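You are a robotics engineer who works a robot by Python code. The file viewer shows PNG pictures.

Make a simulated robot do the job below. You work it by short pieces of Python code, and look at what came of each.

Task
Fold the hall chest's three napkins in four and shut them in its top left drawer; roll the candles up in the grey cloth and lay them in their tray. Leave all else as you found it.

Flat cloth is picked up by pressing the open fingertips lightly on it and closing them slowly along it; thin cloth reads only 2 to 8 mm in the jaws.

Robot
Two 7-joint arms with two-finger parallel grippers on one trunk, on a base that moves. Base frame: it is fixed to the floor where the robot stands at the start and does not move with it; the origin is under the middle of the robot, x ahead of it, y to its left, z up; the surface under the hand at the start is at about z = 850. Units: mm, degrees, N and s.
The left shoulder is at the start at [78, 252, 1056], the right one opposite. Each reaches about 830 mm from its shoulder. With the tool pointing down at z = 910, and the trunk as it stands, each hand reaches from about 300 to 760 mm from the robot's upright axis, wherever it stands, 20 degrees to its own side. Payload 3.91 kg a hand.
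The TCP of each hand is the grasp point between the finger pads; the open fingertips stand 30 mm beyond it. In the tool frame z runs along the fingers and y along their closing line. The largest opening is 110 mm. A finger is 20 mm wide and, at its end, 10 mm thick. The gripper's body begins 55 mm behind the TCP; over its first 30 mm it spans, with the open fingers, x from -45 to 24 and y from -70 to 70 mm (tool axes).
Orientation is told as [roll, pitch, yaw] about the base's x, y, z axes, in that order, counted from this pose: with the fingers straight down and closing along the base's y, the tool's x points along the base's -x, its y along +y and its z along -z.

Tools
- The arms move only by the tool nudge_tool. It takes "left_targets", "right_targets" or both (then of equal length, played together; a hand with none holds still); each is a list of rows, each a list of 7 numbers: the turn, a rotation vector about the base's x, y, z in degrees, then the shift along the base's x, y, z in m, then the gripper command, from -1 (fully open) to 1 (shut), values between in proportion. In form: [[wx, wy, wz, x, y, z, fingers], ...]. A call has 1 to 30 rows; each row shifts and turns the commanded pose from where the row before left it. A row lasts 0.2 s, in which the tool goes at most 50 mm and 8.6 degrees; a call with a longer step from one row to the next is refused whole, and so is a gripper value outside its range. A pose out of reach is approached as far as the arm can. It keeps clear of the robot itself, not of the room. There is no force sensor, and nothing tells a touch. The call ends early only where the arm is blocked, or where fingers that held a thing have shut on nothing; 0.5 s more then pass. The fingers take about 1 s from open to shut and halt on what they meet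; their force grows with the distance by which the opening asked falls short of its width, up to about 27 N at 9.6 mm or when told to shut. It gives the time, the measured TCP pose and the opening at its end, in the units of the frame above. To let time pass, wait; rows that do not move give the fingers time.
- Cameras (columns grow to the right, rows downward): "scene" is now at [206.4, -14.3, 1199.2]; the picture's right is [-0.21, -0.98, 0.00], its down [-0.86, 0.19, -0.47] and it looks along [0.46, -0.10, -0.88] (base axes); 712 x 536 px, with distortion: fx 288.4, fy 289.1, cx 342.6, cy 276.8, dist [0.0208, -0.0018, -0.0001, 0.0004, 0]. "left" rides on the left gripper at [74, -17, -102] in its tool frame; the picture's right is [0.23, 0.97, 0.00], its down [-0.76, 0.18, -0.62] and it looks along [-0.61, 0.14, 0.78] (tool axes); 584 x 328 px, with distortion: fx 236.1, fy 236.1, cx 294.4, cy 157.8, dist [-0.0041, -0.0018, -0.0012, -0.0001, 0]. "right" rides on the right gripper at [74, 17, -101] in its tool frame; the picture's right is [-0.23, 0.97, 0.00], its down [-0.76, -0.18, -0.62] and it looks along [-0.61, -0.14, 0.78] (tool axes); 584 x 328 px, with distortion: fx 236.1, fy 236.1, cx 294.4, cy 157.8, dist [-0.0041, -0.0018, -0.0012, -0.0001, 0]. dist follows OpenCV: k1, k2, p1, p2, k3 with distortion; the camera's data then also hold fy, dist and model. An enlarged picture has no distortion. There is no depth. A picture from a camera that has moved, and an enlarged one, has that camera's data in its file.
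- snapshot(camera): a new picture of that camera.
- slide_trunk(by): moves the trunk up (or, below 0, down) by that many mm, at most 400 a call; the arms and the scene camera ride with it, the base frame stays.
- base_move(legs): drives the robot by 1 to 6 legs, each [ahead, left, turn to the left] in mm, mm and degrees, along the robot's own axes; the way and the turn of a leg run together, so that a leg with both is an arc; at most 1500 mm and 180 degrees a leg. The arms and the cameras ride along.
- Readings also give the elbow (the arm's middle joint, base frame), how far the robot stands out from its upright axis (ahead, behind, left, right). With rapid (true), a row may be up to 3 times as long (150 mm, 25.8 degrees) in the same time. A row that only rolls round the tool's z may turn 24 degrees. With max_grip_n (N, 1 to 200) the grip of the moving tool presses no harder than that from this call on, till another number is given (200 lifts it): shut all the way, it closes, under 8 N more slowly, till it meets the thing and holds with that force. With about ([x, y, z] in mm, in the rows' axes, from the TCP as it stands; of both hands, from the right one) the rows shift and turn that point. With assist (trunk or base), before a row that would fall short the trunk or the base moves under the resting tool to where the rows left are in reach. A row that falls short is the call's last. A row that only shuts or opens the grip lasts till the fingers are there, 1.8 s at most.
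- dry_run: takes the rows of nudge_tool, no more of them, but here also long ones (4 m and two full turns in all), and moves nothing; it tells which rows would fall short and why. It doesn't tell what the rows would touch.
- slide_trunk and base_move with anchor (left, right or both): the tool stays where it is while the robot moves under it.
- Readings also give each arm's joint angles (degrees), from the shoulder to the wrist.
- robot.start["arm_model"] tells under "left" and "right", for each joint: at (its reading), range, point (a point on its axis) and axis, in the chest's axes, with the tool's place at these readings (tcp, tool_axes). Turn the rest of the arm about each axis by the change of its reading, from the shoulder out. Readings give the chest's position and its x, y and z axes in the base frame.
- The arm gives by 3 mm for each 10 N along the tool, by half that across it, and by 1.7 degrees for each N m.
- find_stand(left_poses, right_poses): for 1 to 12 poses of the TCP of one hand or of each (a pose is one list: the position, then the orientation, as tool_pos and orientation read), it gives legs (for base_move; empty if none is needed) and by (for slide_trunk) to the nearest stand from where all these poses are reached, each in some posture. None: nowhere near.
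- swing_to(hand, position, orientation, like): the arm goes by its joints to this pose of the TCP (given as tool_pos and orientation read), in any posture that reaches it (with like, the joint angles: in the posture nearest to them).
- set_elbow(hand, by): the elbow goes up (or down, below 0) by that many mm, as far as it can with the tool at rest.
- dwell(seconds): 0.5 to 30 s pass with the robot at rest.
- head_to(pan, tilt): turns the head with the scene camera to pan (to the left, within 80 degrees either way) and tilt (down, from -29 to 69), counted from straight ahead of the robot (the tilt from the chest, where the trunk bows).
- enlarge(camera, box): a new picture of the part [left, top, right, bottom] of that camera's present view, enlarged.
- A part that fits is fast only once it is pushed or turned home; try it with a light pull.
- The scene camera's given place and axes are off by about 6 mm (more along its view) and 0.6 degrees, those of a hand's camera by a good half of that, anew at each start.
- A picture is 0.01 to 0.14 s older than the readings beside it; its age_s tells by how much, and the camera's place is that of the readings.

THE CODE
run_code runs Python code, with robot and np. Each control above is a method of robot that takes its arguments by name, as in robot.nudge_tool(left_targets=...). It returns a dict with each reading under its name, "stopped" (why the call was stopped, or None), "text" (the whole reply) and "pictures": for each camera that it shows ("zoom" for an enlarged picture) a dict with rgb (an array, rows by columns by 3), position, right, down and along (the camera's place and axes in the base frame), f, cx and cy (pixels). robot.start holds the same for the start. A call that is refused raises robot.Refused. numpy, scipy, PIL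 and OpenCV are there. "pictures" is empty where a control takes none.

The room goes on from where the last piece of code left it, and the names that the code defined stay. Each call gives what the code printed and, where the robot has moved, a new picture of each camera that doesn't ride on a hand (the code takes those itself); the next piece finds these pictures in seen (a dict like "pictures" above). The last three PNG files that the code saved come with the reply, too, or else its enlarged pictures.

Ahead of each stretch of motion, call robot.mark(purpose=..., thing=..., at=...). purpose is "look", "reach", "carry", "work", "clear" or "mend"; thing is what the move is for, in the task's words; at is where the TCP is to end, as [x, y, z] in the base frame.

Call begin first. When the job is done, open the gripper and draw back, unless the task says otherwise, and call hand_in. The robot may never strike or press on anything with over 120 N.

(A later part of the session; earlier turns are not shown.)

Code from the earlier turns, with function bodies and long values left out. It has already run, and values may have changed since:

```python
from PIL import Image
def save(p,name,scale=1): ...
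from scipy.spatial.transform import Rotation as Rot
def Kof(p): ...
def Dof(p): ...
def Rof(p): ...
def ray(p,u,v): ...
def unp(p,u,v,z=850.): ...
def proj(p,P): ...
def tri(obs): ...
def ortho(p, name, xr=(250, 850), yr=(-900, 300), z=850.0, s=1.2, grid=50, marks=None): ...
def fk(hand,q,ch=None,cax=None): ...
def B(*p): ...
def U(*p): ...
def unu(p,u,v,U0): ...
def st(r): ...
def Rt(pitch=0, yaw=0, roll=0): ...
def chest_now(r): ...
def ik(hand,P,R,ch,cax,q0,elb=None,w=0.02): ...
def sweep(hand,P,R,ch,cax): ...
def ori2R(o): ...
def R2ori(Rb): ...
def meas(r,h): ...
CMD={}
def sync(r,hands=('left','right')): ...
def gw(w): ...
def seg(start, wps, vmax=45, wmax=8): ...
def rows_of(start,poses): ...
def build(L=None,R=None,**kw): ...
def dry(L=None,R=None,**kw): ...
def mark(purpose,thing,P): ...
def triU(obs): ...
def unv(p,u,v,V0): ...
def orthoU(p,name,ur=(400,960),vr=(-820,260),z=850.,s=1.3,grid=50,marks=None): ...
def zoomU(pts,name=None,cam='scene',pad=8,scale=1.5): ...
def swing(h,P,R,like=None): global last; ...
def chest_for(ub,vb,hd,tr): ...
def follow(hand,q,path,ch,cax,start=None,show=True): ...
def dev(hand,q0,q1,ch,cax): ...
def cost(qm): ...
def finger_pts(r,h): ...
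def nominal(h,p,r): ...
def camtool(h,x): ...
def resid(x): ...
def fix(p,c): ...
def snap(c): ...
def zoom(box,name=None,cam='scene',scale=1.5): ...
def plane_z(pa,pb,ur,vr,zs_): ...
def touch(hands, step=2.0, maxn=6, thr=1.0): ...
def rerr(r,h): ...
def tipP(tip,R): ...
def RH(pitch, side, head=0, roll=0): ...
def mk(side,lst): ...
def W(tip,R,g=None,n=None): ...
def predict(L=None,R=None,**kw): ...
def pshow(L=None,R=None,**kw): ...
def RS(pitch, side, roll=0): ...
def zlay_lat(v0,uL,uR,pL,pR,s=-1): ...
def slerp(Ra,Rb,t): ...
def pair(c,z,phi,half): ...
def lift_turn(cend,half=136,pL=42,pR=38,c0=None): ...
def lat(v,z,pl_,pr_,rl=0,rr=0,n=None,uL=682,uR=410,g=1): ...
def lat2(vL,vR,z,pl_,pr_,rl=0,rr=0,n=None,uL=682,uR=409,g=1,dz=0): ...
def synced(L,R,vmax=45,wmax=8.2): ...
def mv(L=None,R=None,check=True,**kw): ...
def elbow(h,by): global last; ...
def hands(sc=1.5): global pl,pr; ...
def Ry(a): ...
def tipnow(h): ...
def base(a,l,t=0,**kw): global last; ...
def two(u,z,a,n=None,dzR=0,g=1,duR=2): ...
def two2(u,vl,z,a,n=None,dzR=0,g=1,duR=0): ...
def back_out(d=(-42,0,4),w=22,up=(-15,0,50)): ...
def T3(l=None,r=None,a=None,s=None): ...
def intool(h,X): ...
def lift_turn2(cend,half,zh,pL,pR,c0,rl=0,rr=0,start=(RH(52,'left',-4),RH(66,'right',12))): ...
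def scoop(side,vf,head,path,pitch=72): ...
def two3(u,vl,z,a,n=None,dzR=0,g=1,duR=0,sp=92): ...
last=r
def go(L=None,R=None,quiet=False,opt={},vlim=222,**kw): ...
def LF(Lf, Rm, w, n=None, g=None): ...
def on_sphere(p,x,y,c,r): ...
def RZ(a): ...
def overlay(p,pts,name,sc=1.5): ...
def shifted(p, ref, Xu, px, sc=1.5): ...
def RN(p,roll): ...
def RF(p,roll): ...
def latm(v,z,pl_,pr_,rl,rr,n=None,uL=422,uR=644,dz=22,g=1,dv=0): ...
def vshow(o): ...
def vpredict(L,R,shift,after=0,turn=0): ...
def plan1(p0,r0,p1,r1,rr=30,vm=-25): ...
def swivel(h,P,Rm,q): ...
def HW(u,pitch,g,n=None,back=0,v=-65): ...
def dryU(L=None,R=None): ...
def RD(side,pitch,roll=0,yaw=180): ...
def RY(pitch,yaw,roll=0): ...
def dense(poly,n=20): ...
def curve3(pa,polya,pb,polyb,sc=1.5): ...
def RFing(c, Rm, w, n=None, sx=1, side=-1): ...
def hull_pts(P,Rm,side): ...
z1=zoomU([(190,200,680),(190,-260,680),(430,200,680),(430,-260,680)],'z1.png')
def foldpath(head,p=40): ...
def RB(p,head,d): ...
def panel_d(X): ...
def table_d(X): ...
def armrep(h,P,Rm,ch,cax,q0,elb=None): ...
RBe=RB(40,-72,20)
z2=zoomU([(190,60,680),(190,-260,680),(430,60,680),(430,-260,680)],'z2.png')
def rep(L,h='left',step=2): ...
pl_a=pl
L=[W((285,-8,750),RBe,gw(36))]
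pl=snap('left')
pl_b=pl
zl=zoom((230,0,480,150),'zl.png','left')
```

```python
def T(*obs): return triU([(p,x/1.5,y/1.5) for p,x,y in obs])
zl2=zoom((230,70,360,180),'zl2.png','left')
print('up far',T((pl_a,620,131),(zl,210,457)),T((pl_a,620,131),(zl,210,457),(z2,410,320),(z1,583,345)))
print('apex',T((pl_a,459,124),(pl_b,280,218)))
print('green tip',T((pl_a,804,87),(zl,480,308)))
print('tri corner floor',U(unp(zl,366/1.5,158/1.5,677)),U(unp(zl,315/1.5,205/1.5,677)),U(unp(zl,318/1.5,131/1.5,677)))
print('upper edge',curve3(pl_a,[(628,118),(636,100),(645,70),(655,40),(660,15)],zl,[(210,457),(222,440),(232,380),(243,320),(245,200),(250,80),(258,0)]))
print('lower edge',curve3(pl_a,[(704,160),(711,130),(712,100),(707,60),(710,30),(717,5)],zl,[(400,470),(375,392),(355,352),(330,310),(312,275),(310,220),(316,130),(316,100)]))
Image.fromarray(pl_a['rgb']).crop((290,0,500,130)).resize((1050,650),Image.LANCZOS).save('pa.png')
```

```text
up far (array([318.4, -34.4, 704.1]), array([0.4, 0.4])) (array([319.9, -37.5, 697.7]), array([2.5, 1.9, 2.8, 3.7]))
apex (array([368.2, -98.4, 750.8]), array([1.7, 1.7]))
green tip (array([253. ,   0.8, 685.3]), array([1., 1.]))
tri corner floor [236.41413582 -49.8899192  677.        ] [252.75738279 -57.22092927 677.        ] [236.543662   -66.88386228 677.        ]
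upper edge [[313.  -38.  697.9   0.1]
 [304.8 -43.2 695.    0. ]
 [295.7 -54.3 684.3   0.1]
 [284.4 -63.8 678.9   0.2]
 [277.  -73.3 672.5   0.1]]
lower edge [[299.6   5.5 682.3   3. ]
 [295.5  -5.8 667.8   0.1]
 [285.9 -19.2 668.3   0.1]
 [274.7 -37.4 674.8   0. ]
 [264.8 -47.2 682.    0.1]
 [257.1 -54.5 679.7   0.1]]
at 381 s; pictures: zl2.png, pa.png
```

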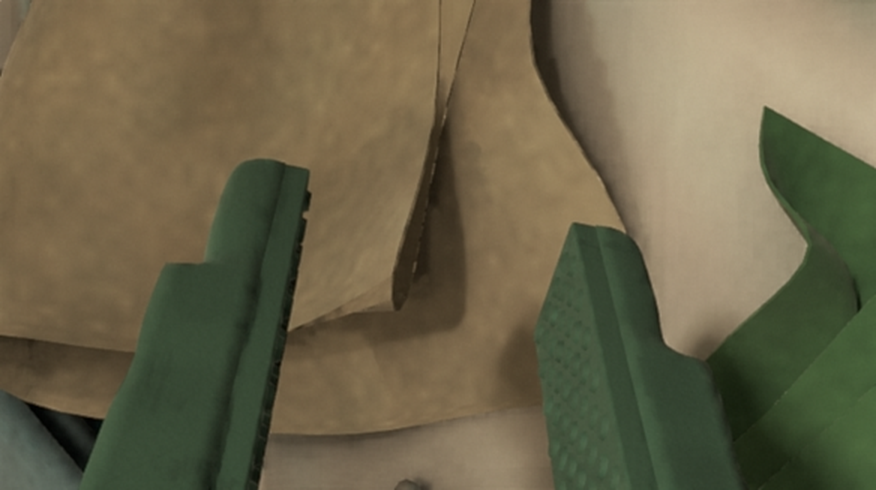

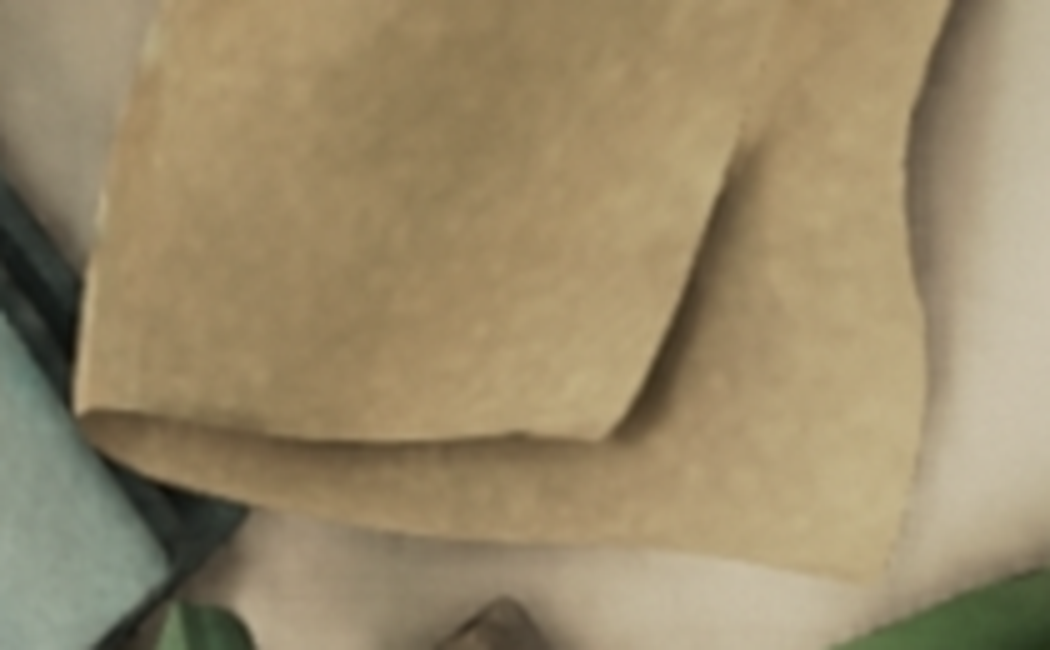

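```python
print(RBe.round(2))
L=[LF((272,-10,700),RBe,34,3)]
rep(L,step=1)
P,Rm=L[0][0],L[0][1]; print(hull_pts(P,Rm,'left')[:,2].min())
r=mv(L,None); pl=snap('left'); pl_c=pl; save(pl,'l0.png',1.5)
zl3=zoom((220,20,420,160),'zl3.png','left'); print(U(pl['position']))
```

```text
[[-0.96 -0.24 -0.14]
 [-0.08  0.73 -0.68]
 [ 0.26 -0.64 -0.72]]
[[ 20 187 980  37  42 -33  77  92 -80  15]
 [ 19 182 975  36  41 -33  76  91 -78  14]
 [ 19 177 971  36  40 -34  74  90 -77  13]] [ 36.  40. -34.  74.  90. -77.  13.] err 0.0
hull 0.0 76.0 tip-table 156.0
719.5455547251362
left t 382.4 at [279.6  -2.2 733.1] err [-0.6 -0.2  0.6] rot err [ 0.1  0.  -0. ] w 35.7 elbow [ 19. 176. 970.] q [ 36.  40. -33.  75.  90. -78.  13.]
[225.73799751  45.77283894 834.07119902]
at 382 s; pictures: scene, l0.png, zl3.png
```

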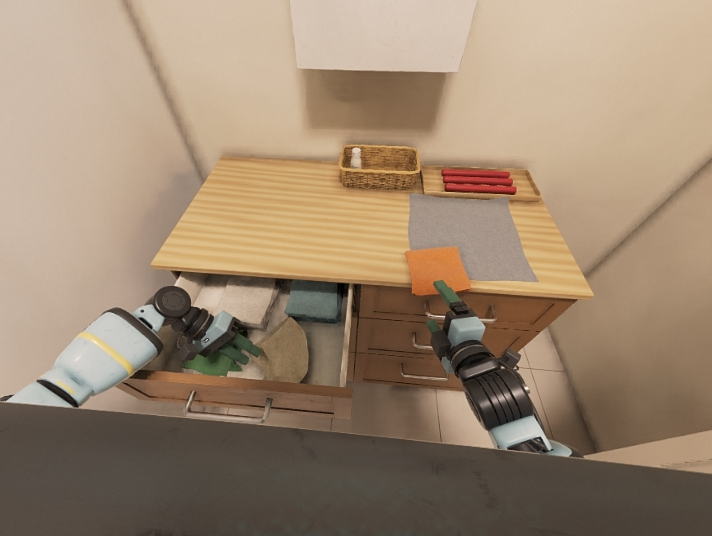

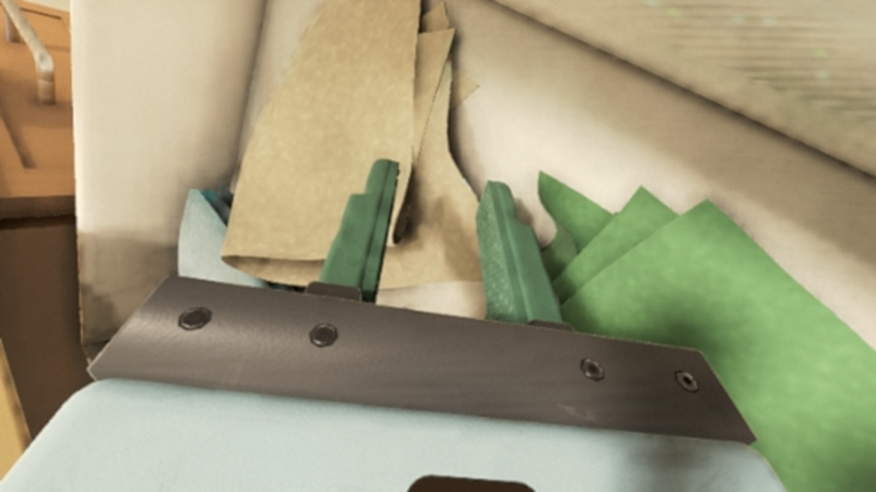

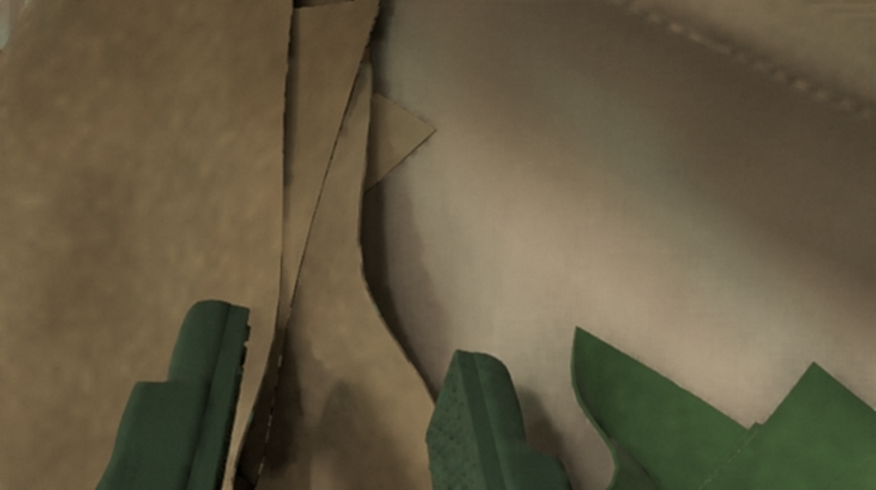

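```python
zl4=zoom((270,65,370,145),None,'left')
a=zl4['rgb'].astype(float); a=np.clip((a/255)**0.7*1.35*255,0,255).astype(np.uint8); save(a,'zl4.png',2)
print(T((zl3,364,272),(zl,312,275),(pl_a,707,62)),T((zl3,364,272),(zl,312,275),(z2,395,450),(z1,575,448)))
print(T((zl3,436,129),(zl,366,158)))
H=hull_pts(CMD['left']['P'],CMD['left']['R'],'left'); print(H[panel_d(H)<15].round())
```

```text
(array([265.4, -34. , 702. ]), array([3.1, 1.1, 4.2])) (array([267.9, -41.9, 689.4]), array([2.1, 1.6, 2. , 1.8]))
(array([236.6, -51.6, 673.3]), array([0.4, 0.4]))
[[200.  60. 824.]]
at 382 s; pictures: zl4.png
```

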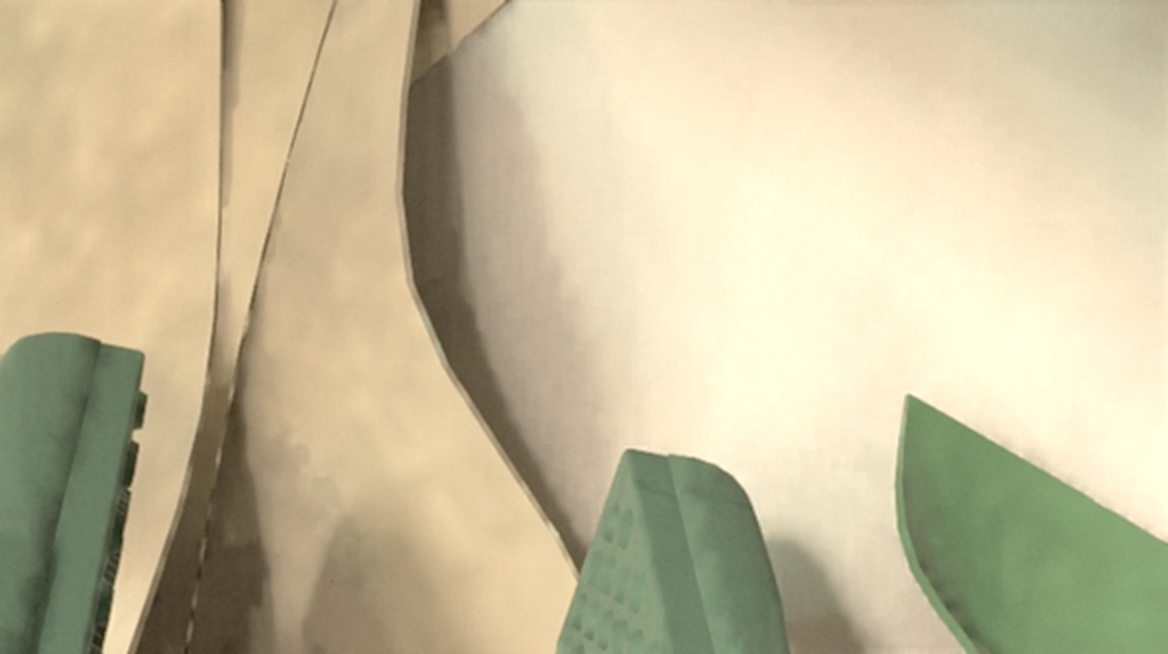

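```python
cr2=[(598,133),(650,185),(690,240),(712,300),(722,380),(718,490),(700,535),(662,575)]
cr1=[(718,210),(740,228),(760,250),(780,275),(795,295),(808,325),(815,350),(822,420),(820,500)]
print(curve3(z1,cr1,z2,cr2))
print('left cam', curve3(z2,cr2[:5],pl_b,[(280,218),(283,185),(290,145),(303,105),(325,60),(350,15),(358,0)]))
Lw=[W((300,-5,800),RBe,gw(36)),W((340,-10,890),RB(48,-50,8)@Rot.from_euler('z',20,degrees=True).as_matrix(),gw(50)),W((365,40,940),RH(60,'left',-25),gw(90))]
rep(Lw)
for hd,p,d in [(105,38,0),(110,38,-10),(100,40,0)]:
    Rm=RH(p,'left',hd)@Rot.from_euler('y',d,degrees=True).as_matrix()
    ch,cax=chest_now(last)
    q,o=armrep('right',tipP((330,-118,715),Rm),Rm,ch,cax,np.array([30,20,-10,90,-40,-60,0.]),elb=np.array([30,-560,960.])); print(hd,p,d,Rm[:,2].round(2),o); H=hull_pts(tipP((330,-118,715),Rm),Rm,'right'); print(H[H[:,2]<775].round())
```

```text
[[ 376.1 -104.9  746.     0.2]
 [ 365.2 -116.4  749.1    0.2]
 [ 358.6 -127.1  740.7    0. ]
 [ 347.7 -137.7  737.     0. ]
 [ 337.9 -145.4  736.8    0.2]
 [ 325.4 -152.6  730.1    0.1]
 [ 314.6 -156.5  726.3    0.1]
 [ 286.4 -161.9  709.9    0.1]
 [ 250.  -162.1  703.5    0. ]]
left cam [[ 374.2 -104.7  746.     2.4]
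 [ 363.  -124.7  734.4    0. ]
 [ 346.8 -141.7  724.6    0.3]
 [ 326.5 -152.7  716.8    0.3]
 [ 300.  -159.9  707.5    0.1]]
[[  21  186  980   37   42  -32   78   92  -80   16]
 [  30  202 1000   41   46  -31   83   94  -84   22]
 [  -3  225 1010   33   51  -23   97   92  -71   27]
 [ -30  238 1017   26   54  -16  109   86  -59   34]
 [ -27  245 1027   28   56  -18  111   81  -59   24]
 [ -26  251 1037   29   58  -19  114   75  -58   14]
 [ -27  257 1047   29   60  -21  116   70  -57    4]
 [ -30  264 1057   29   62  -22  119   64  -54   -5]
 [ -34  271 1068   28   65  -24  121   58  -50  -15]
 [ -40  277 1080   27   67  -25  123   51  -45  -24]
 [ -45  283 1093   26   70  -27  124   45  -39  -34]
 [ -50  289 1106   24   73  -28  124   38  -32  -42]
 [ -54  293 1119   23   75  -29  123   31  -24  -51]] [ 23.  75. -29. 123.  31. -24. -51.] err 0.0
hull 30.0 66.0 tip-table 94.0
105 38 0 [-0.16  0.59 -0.79] {'err': np.float64(0.2), 'q': array([ 58., -13., -49.,  38.,  62., -64.,  12.]), 'elbow': array([ 136., -431.,  987.]), 'wr': array([ 365., -249.,  888.]), 'fore': np.float64(133.0), 'hull_panel': np.float64(52.0), 'hull_table': np.float64(26.0), 'wr_table': np.float64(69.0), 'hull_z': np.float64(738.0)}
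[[ 381. -217.  738.]
 [ 389. -244.  773.]
 [ 335. -230.  738.]
 [ 342. -256.  773.]
 [ 391. -174.  768.]]
110 38 -10 [-0.04  0.63 -0.78] {'err': np.float64(0.1), 'q': array([ 53.,  -8., -52.,  51.,  58., -58.,  16.]), 'elbow': array([ 119., -458.,  962.]), 'wr': array([ 340., -257.,  886.]), 'fore': np.float64(117.0), 'hull_panel': np.float64(33.0), 'hull_table': np.float64(40.0), 'wr_table': np.float64(88.0), 'hull_z': np.float64(733.0)}
[[ 376. -219.  740.]
 [ 378. -247.  775.]
 [ 330. -230.  733.]
 [ 332. -259.  768.]
 [ 383. -177.  774.]]
100 40 0 [-0.11  0.63 -0.77] {'err': np.float64(0.1), 'q': array([ 56., -10., -50.,  44.,  62., -61.,  18.]), 'elbow': array([ 127., -447.,  973.]), 'wr': array([ 354., -257.,  883.]), 'fore': np.float64(125.0), 'hull_panel': np.float64(46.0), 'hull_table': np.float64(33.0), 'wr_table': np.float64(77.0), 'hull_z': np.float64(734.0)}
[[ 373. -222.  734.]
 [ 378. -250.  768.]
 [ 325. -230.  734.]
 [ 330. -259.  768.]
 [ 387. -181.  766.]]
at 382 s; pictures: none, as the robot has not moved
```

```python
RC=RB(-22,-60,-10); print(RC.round(2))
L=[W((295,-25,770),RB(30,-70,15),gw(44)),W((325,-100,790),RB(0,-64,0),gw(56)),W((330,-128,768),RC,gw(60))]
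rep(L)
def clr(L,h='left'):
    L_,R_=synced(L if h=='left' else None,L if h=='right' else None); ps_=build(L_,R_)[h]
    H=np.concatenate([hull_pts(P,Rm,h) for P,Rm,g in ps_]); low=H[H[:,2]<775]
    print('hull below wall top: v range',(low[:,1].min().round(),low[:,1].max().round()) if len(low) else None,'min z',H[:,2].min().round(),'panel',panel_d(H).min().round(),'table',table_d(H).min().round())
clr(L)
Lg=[LF((333,-138,700),RC,56)]
ch,cax=chest_now(last); print(armrep('left',Lg[0][0],RC,ch,cax,np.array([50,10,-40,80,40,-90,30.]),elb=np.array([100,20,980.]))[1]); H=hull_pts(Lg[0][0],RC,'left'); print(H[H[:,2]<785].round())
```

```text
[[-0.89 -0.46 -0.03]
 [-0.44  0.8   0.41]
 [-0.16  0.37 -0.91]]
[[  19  189  982   37   43  -34   83   86  -77   25]
 [  35  190  991   41   43  -37   95   73  -80   45]
 [  68  161  985   47   37  -44   99   58  -88   62]
 [ 106  116  983   54   29  -52   97   46  -99   75]
 [ 137   59  984   59   19  -61   87   36 -108   80]] [  62.   13.  -66.   80.   32. -112.   82.] err 0.0
hull 36.0 37.0 tip-table 100.0
hull below wall top: v range (np.float64(81.0), np.float64(88.0)) min z 760.0 panel 36.0 table 37.0
{'err': np.float64(0.0), 'q': array([  54.,   12.,  -62.,   75.,   24., -105.,   78.]), 'elbow': array([121.,  20., 958.]), 'wr': array([ 328., -205.,  911.]), 'fore': np.float64(112.0), 'hull_panel': np.float64(37.0), 'hull_table': np.float64(46.0), 'wr_table': np.float64(100.0), 'hull_z': np.float64(757.0)}
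[[ 378. -197.  765.]
 [ 335. -218.  757.]]
at 382 s; pictures: none, as the robot has not moved
```

```python
RC=RB(-18,-60,-8)
L=[W((295,-25,770),RB(30,-70,15),gw(44)),W((322,-95,785),RB(2,-64,0),gw(56)),W((330,-130,762),RC,gw(60))]
mark('mend','beige napkin',Lg[0][0])
r=mv(L,None); pl=snap('left'); pl_d=pl; save(pl,'l0.png',1.5)
z3=zoomU([(220,0,680),(220,-260,680),(430,0,680),(430,-260,680),(330,-130,800)],'z3.png')
```

```text
left t 385.0 at [ 330.5 -139.3  792.2] err [-0.5  0.8  1.9] rot err [ 0.3  0.1 -0.1] w 58.4 elbow [146.  38. 985.] q [  61.   15.  -65.   82.   35. -109.   82.]
at 385 s; pictures: scene, l0.png, z3.png
```

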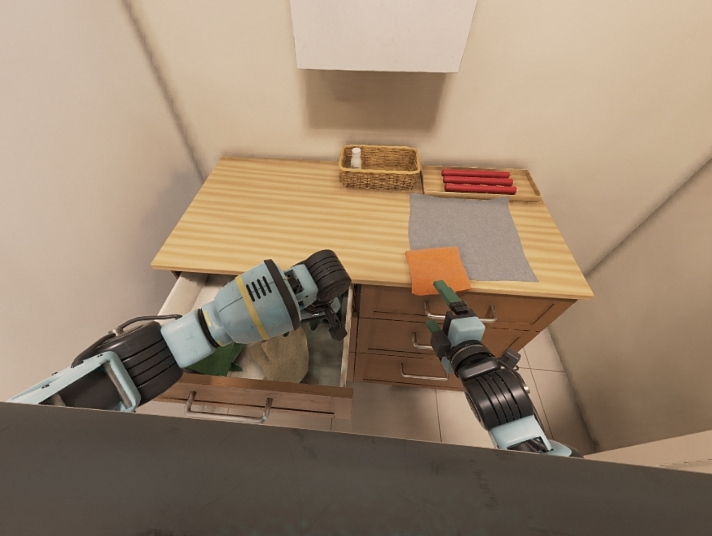

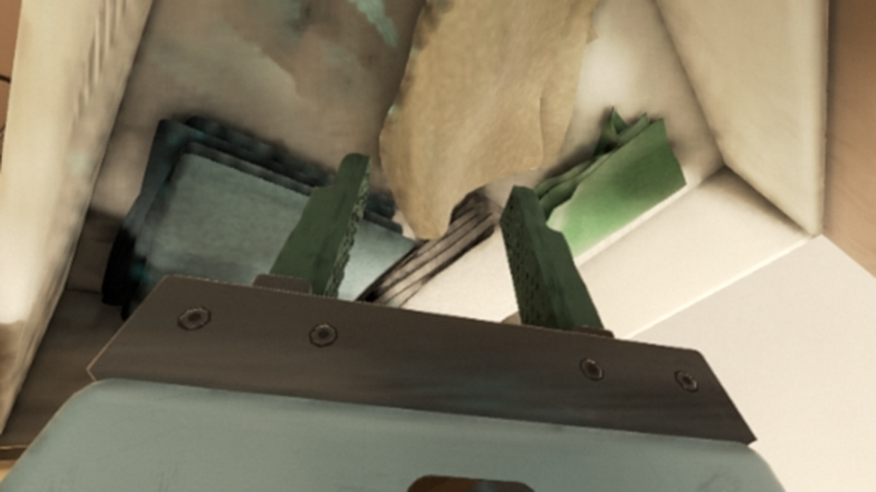

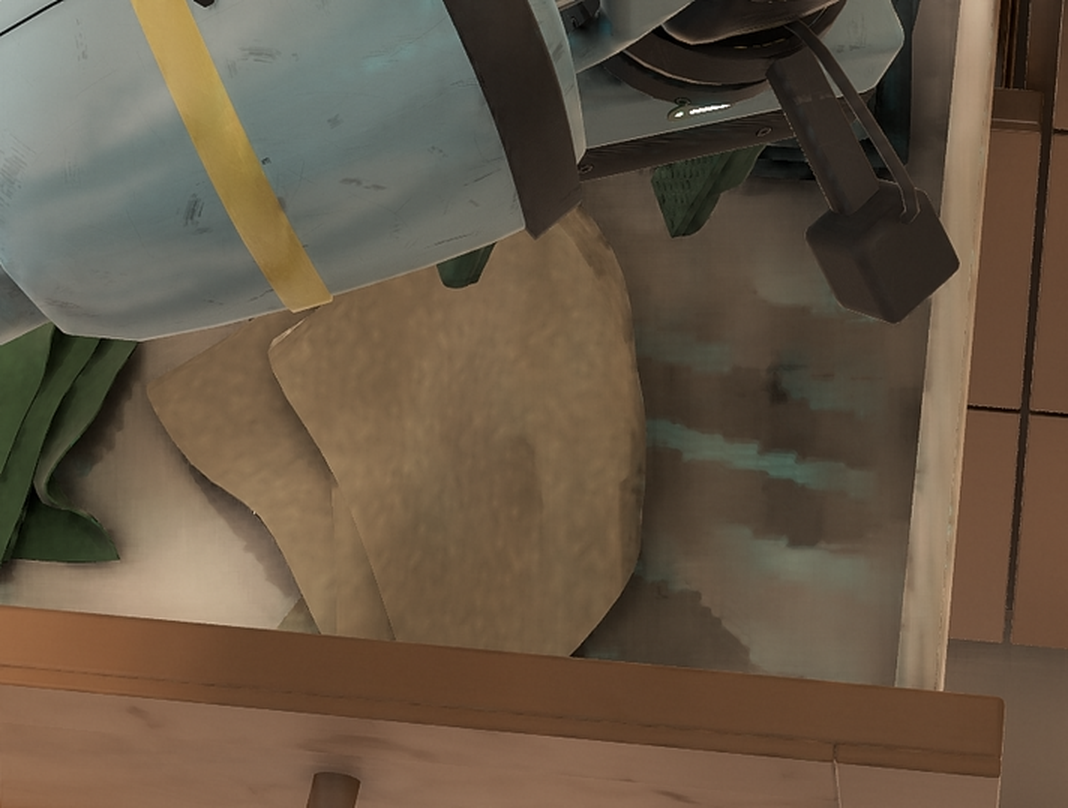

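```python
print(curve3(z2,cr2[:5],pl_d,[(425,238),(405,215),(390,185),(380,145),(386,115),(400,85),(410,50),(424,5)]))
overlay(pl_d,[(374,-104,748),(347,-139,733),(325,-153,723),(290,-161,709)],'ov.png')
L=[LF((334,-168,722),RC,56,2),LF((332,-164,701),RC,52,2),LF((324,-149,699),RC,46,2)]
clr(L)
```

```text
[[ 367.5 -105.8  755.7    3.5]
 [ 354.3 -128.4  750.7    0. ]
 [ 343.3 -143.   731.     0. ]
 [ 318.2 -155.9  735.3    0.1]
 [ 290.7 -163.6  729.8    0.1]]
hull below wall top: v range (np.float64(-242.0), np.float64(-207.0)) min z 761.0 panel 30.0 table 40.0
at 385 s; pictures: ov.png
```

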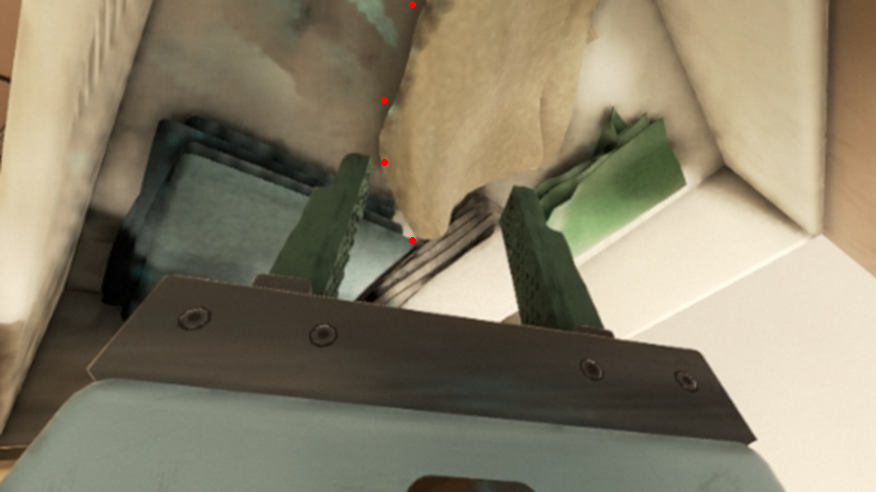

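```python
L=[LF((332,-165,728),RC,56,2),LF((329,-160,706),RC,52,2),LF((324,-150,703),RC,46,2)]
clr(L)
r=mv(L,None); pl=snap('left'); save(pl,'l0.png',1.5)
z3=zoomU([(220,0,680),(220,-260,680),(430,0,680),(430,-260,680),(330,-130,800)],'z3.png')
```

```text
hull below wall top: v range (np.float64(-237.0), np.float64(-208.0)) min z 765.0 panel 30.0 table 41.0
left t 386.6 at [ 314.1 -140.2  738.9] err [0.1 0.9 0.5] rot err [0.  0.2 0. ] w 45.5 elbow [129.  32. 967.] q [  57.   14.  -66.   78.   32. -102.   83.]
at 387 s; pictures: scene, l0.png, z3.png
```

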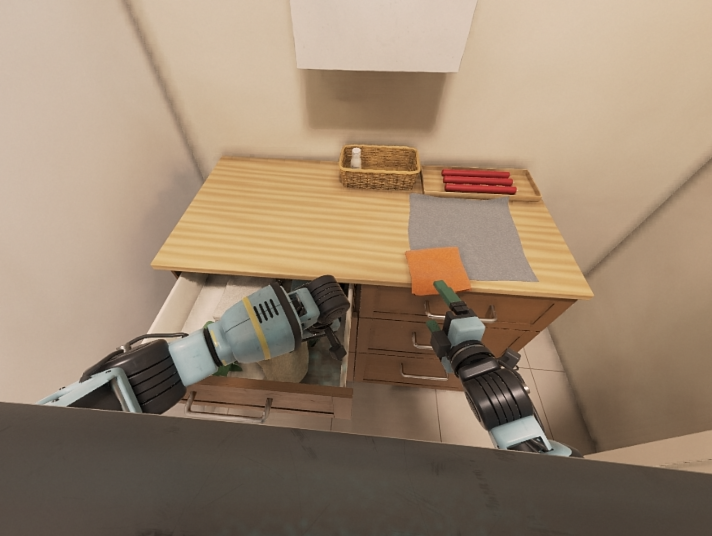

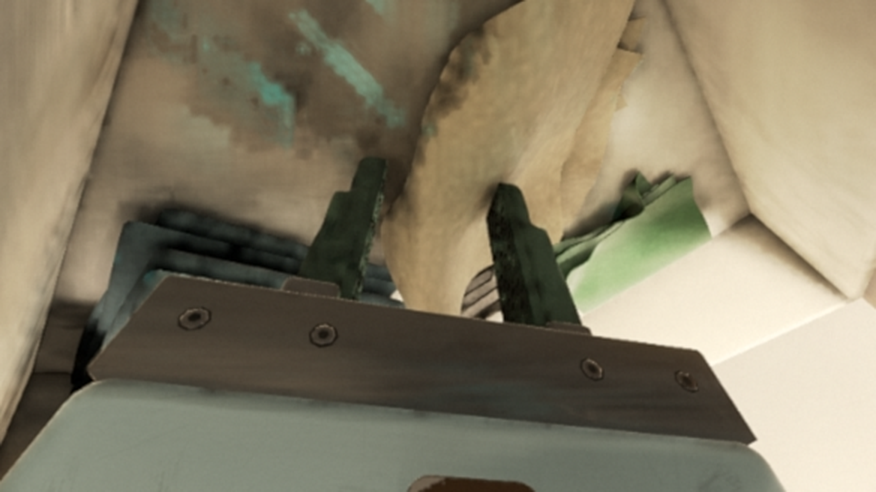

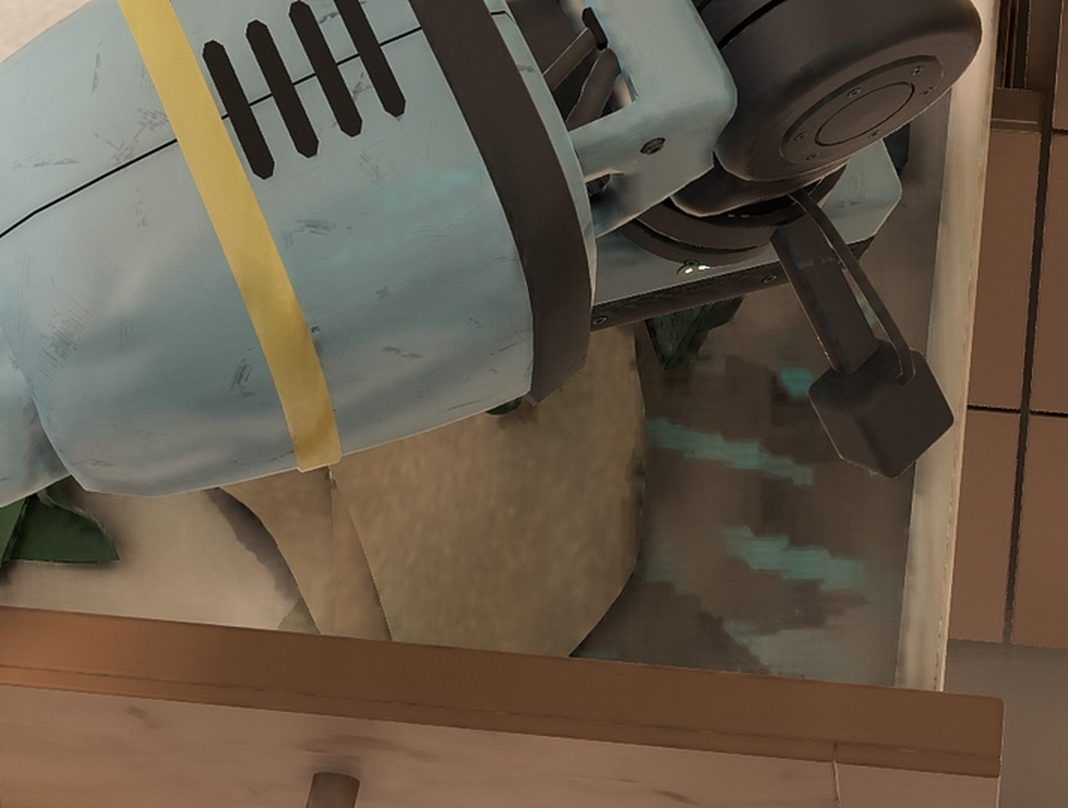

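```python
L=[LF((321,-145,701),RC,28,2),LF((319,-141,700),RC,10,2),LF((318,-139,700),RC,0,2),LF((318,-139,700),RC,0,2)]
r=mv(L,None); print(r['left_gripper_width'])
L=[W((322,-150,790),RB(-5,-55,-4),1,4)]
r=mv(L,None); pl=snap('left'); save(pl,'l0.png',1.5); pr=snap('right'); save(pr,'r0.png',1.5)
```

```text
left t 388.3 at [ 319.  -148.7  729.7] err [0.  0.4 1.4] rot err [0.  0.2 0. ] w 7.0 elbow [131.  19. 967.] q [  57.   12.  -67.   74.   31. -100.   82.]
7.0
left t 389.6 at [ 321.4 -153.   821. ] err [-0.4  0.4  1.2] rot err [ 0.2  0.2 -0.2] w 3.8 elbow [129.  64. 977.] q [  57.   20.  -57.   94.   39. -105.   89.]
at 390 s; pictures: scene, l0.png, r0.png
```

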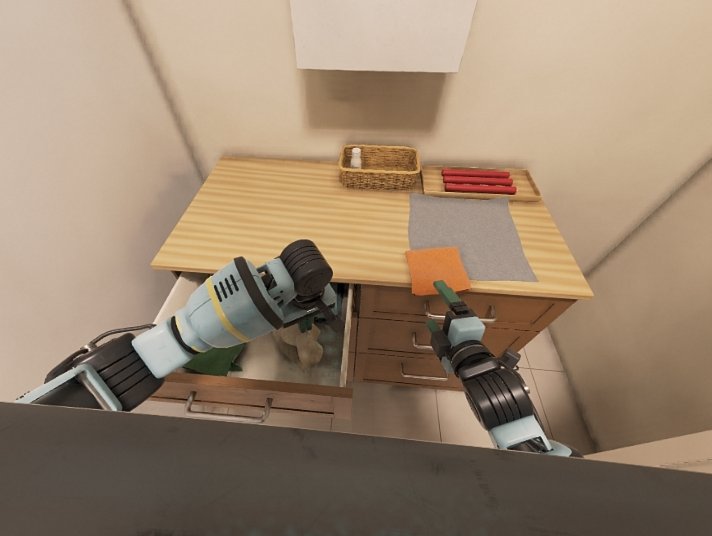

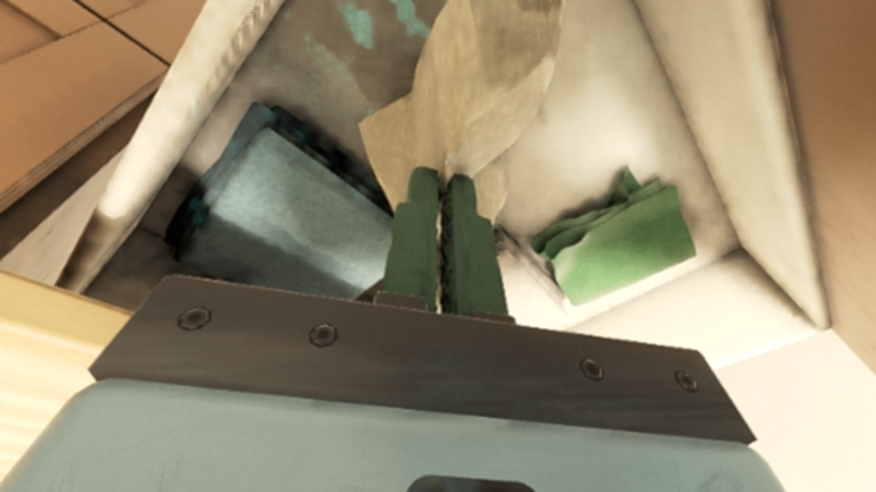

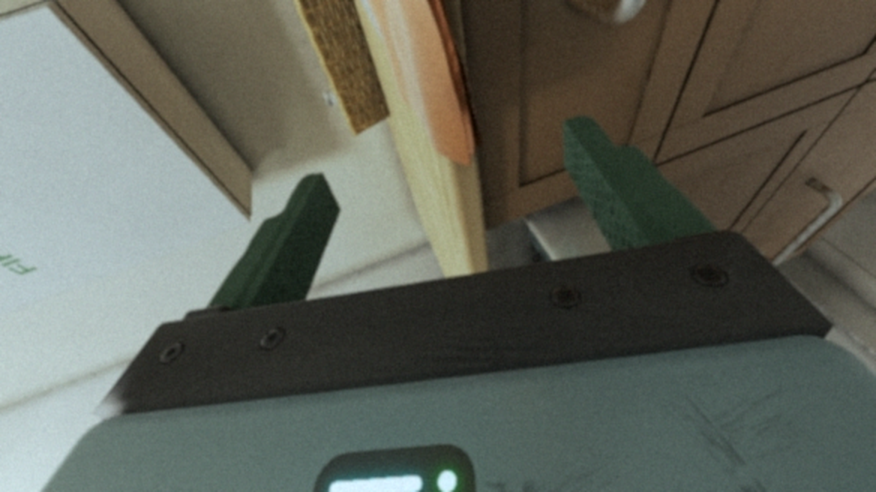

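```python
L=[W((325,-140,860),RB(8,-30,0),1),W((335,-130,905),RB(20,0,0),1)]
rep(L,step=1)
L2=L+[W((440,-130,885),RB(15,0,0),1),W((545,-130,865),RB(0,0,0),1)]
rep(L2,step=2)
```

```text
[[ 122   72  974   55   21  -53   98   40 -106   94]
 [ 116   79  972   54   22  -50  101   40 -106  100]
 [ 110   85  970   53   23  -46  105   40 -107  105]
 [ 105   89  968   52   23  -43  108   40 -108  111]
 [ 101   88  964   50   23  -41  111   37 -108  118]
 [  97   86  960   49   23  -40  114   33 -109  124]
 [  95   82  957   49   22  -39  117   29 -111  131]
 [  95   79  956   49   21  -39  119   26 -112  138]] [  49.   21.  -39.  119.   26. -112.  138.] err 0.0
hull 87.0 58.0 tip-table 100.0
[[ 122   72  974   55   21  -53   98   40 -106   94]
 [ 110   85  970   53   23  -46  105   40 -107  105]
 [ 101   88  964   50   23  -41  111   37 -108  118]
 [  95   82  957   49   22  -39  117   29 -111  131]
 [ 113   70  966   52   20  -38  110   27 -109  134]
 [ 151   44  992   60   15  -38   89   29 -103  127]
 [ 207  -14 1060   76    5  -38   51   32  -96  115]] [ 91.  -7. -28.  11.  25. -82. 102.] err 9.7
hull 87.0 58.0 tip-table 16.0
at 390 s; pictures: none, as the robot has not moved
```

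```python
L=[W((330,-140,855),RB(14,-30,0),1),W((350,-130,900),RB(30,0,0),1)]
rep(L+[W((450,-130,880),RB(28,0,0),1),W((545,-130,866),RB(20,0,0),1)],step=3)
mark('carry','beige napkin',tipP((545,-130,866),RB(20,0,0)))
r=mv(L,None); pl=snap('left'); save(pl,'l0.png',1.5)
z4=zoomU([(300,0,680),(300,-260,680),(400,0,920),(400,-260,920)],'z4.png')
```

```text
[[ 118   76  973   55   22  -53   98   39 -104   94]
 [  89  101  962   49   26  -42  111   38 -101  110]
 [  78   95  951   46   24  -40  118   25 -102  126]
 [  90   77  951   47   21  -39  114   17 -100  134]
 [ 145   40  986   59   14  -38   86   21  -91  125]] [ 71.   7. -37.  59.  25. -84. 117.] err 0.0
hull 84.0 59.0 tip-table 17.0
left t 392.3 at [ 334.8 -128.7  927.8] err [-0.2  1.3  1.8] rot err [-0.  0.  0.] w 3.8 elbow [ 77.  90. 948.] q [  45.   24.  -40.  122.   17. -104.  137.]
at 393 s; pictures: scene, l0.png, z4.png
```

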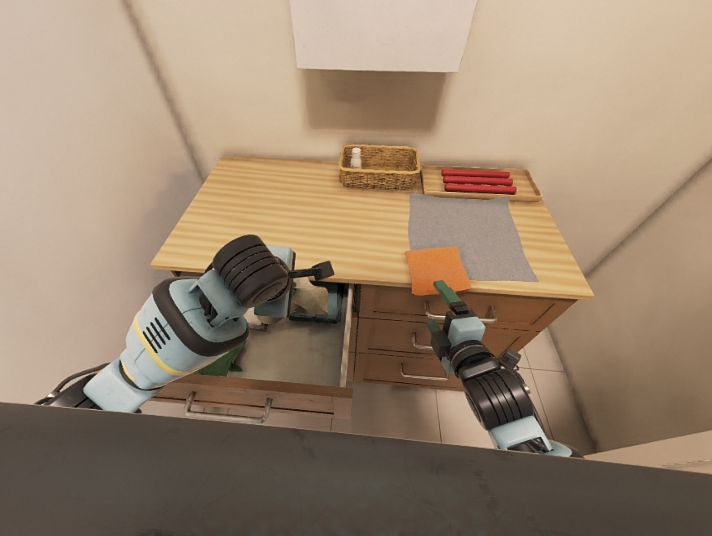

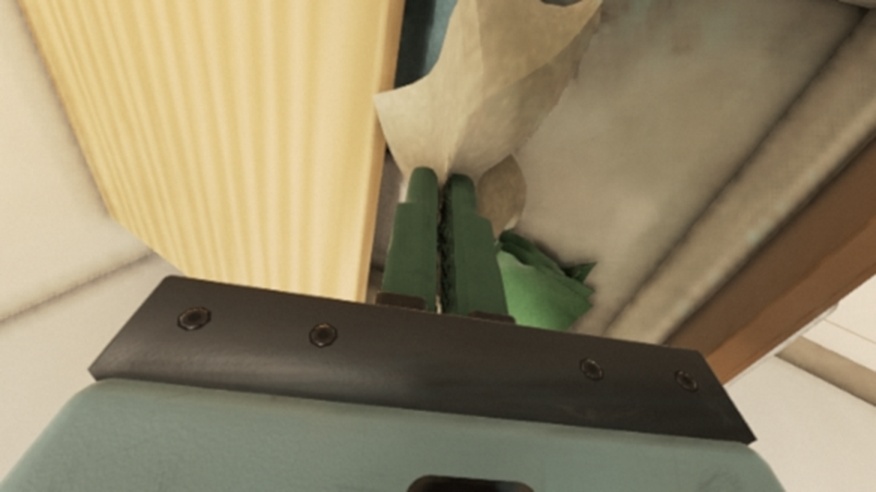

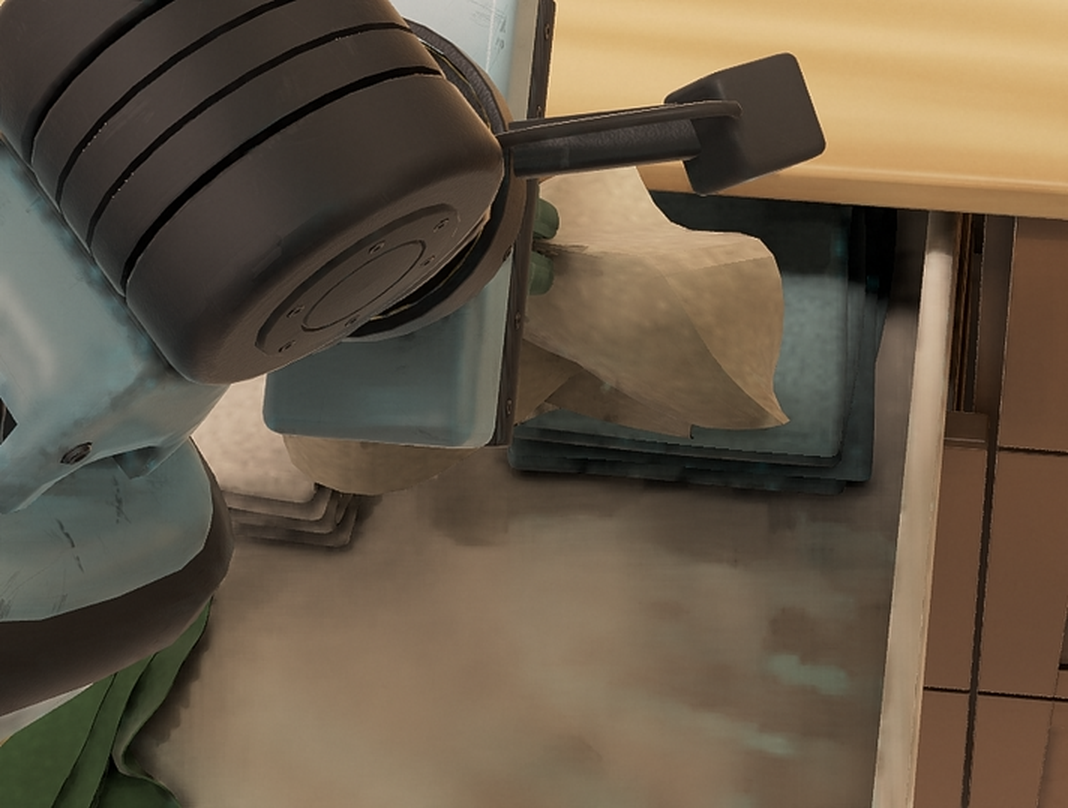

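```python
def rz(a): return Rot.from_euler('z',a,degrees=True).as_matrix()
for s in (90,-90): print(s,(RB(25,0,0)@rz(s))[:,0].round(2))
Rq=RB(25,0,0)@rz(90)
Rq=Rq if Rq[0,0]<0 else RB(25,0,0)@rz(-90)
L=[W((315,-135,905),Rq,1),W((345,-140,905),RH(28,'left',0),1)]
rep(L,step=4)
r=mv(L,None); pl=snap('left'); save(pl,'l0.png',1.5)
z4=zoomU([(300,0,680),(300,-260,680),(400,0,920),(400,-260,920)],'z4.png')
```

```text
90 [-0.91  0.   -0.42]
-90 [ 0.91 -0.    0.42]
[[  81   98  954   47   25  -43  122   19 -103  132]
 [ 100  126  983   53   31  -51  123   27 -101  108]
 [ 118  143 1012   60   35  -59  125   33 -100   83]
 [ 136  152 1041   68   37  -67  124   37  -98   56]
 [ 151  156 1069   75   38  -75  123   39  -94   28]
 [ 164  159 1096   82   38  -83  121   41  -88   -1]] [ 83.  38. -84. 121.  41. -87.  -8.] err 0.0
hull 119.0 169.0 tip-table 94.0
left t 397.8 at [ 330.9 -140.   932.5] err [ 0. -0.  1.] rot err [-0.  -0.3  0. ] w 3.8 elbow [ 166.  159. 1103.] q [ 83.  38. -84. 121.  41. -87.  -9.]
at 399 s; pictures: scene, l0.png, z4.png
```

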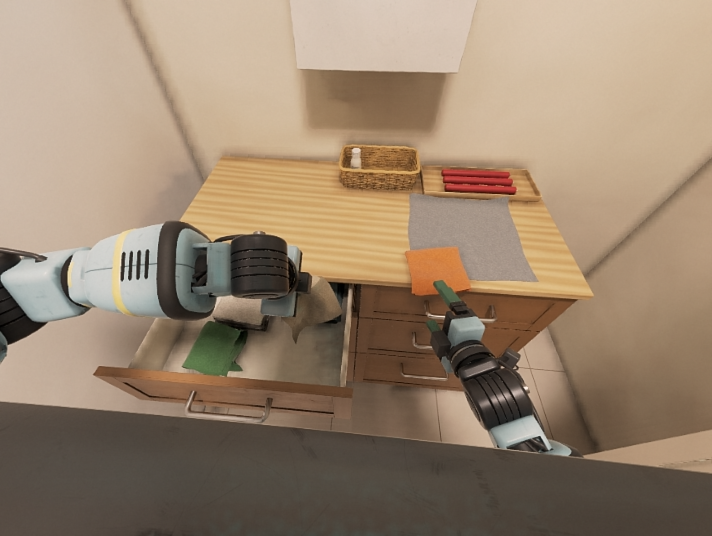

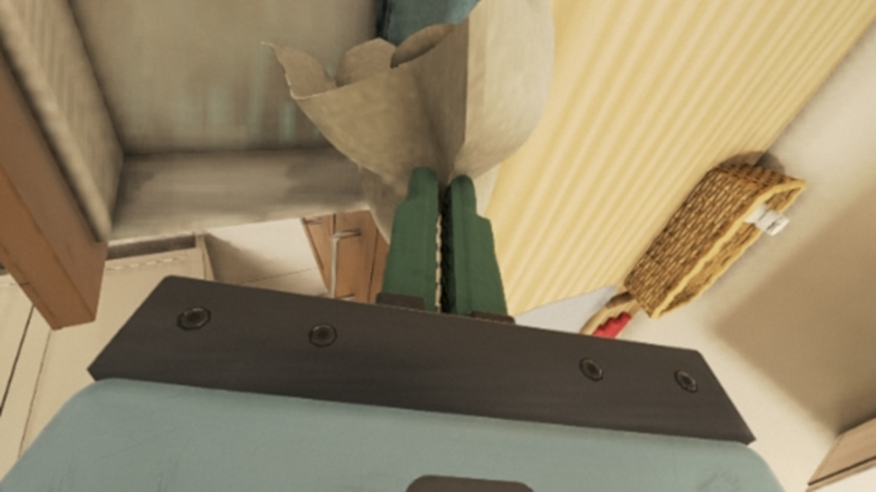

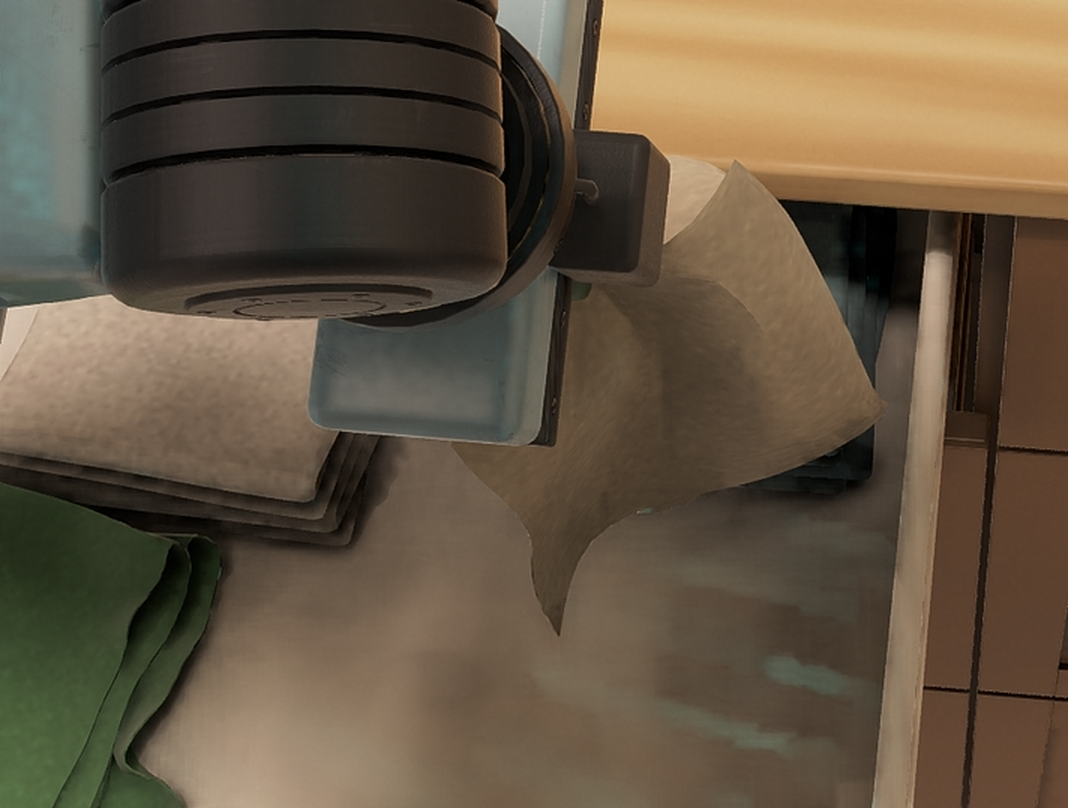

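```python
L=[W((420,-140,900),RH(28,'left',0),1,3),W((480,-140,878),RH(26,'left',0),1,3),W((530,-140,868),RH(22,'left',0),1,3)]
rep(L,step=3)
r=mv(L,None); pl=snap('left'); save(pl,'l0.png',1.5)
z4=zoomU([(380,0,850),(380,-260,850),(600,0,850),(600,-260,850)],'z4.png')
```

```text
[[ 171  153 1104   84   37  -84  116   42  -85  -12]
 [ 187  128 1107   85   32  -83   99   46  -78  -21]
 [ 204   92 1106   86   26  -82   81   51  -72  -31]] [ 87.  20. -81.  67.  55. -70. -40.] err 0.0
hull 137.0 71.0 tip-table 19.0
left t 401.3 at [ 517.6 -140.   897.5] err [-1.1  0.   1.7] rot err [-0.1 -0.   0.1] w 3.8 elbow [ 216.   62. 1110.] q [ 88.  20. -81.  68.  55. -70. -40.]
at 402 s; pictures: scene, l0.png, z4.png
```

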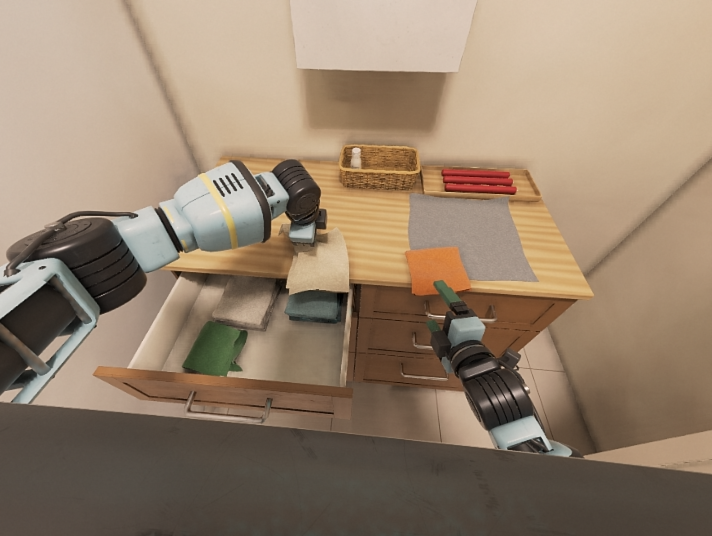

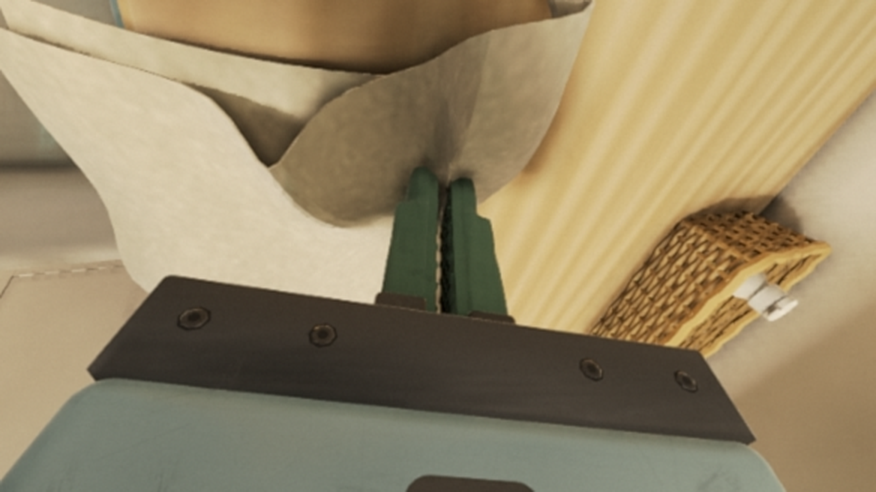

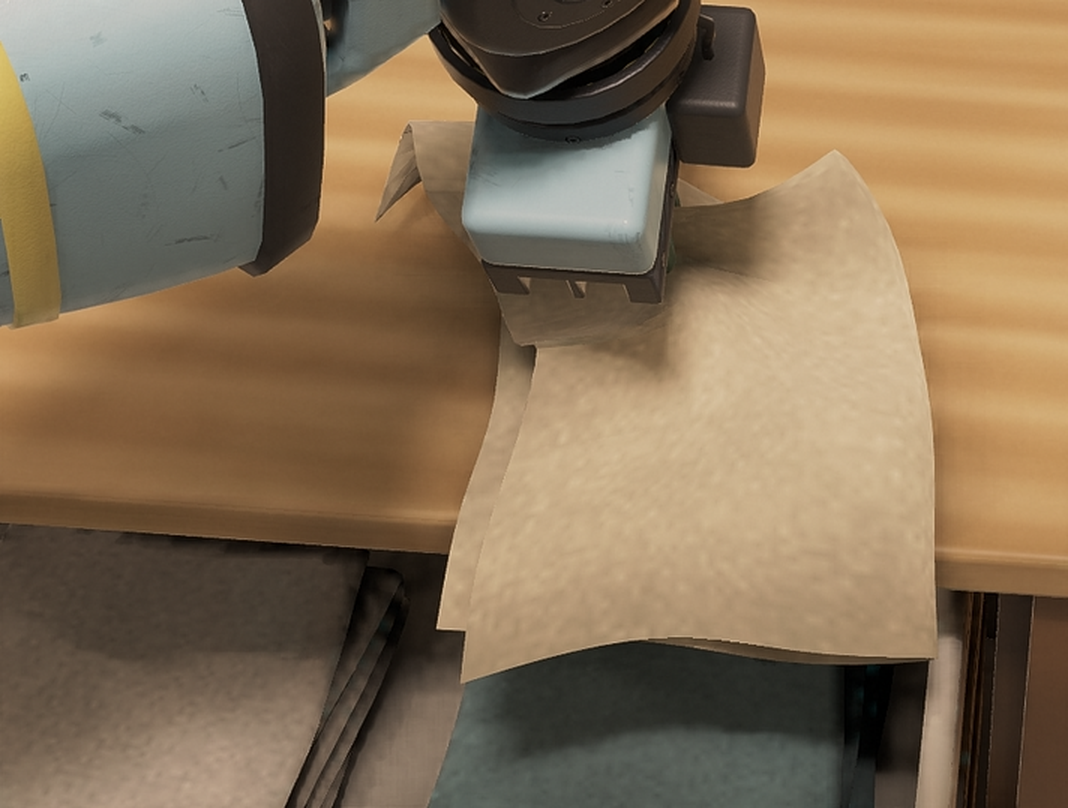

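```python
z5=zoomU([(470,-20,850),(470,-230,850),(660,-20,850),(660,-230,850)],'z5.png')
zl5=zoom((220,0,460,135),'zl5.png','left')
for x,y in [(437,630),(461,682),(935,659),(650,640),(375,221),(836,151)]: print(U(unp(z4,x/1.5,y/1.5,850)).round())
```

```text
[ 390. -107.  850.]
[ 373. -118.  850.]
[ 393. -251.  850.]
[ 392. -169.  850.]
[555. -51. 850.]
[ 602. -202.  850.]
at 402 s; pictures: z5.png, zl5.png
```

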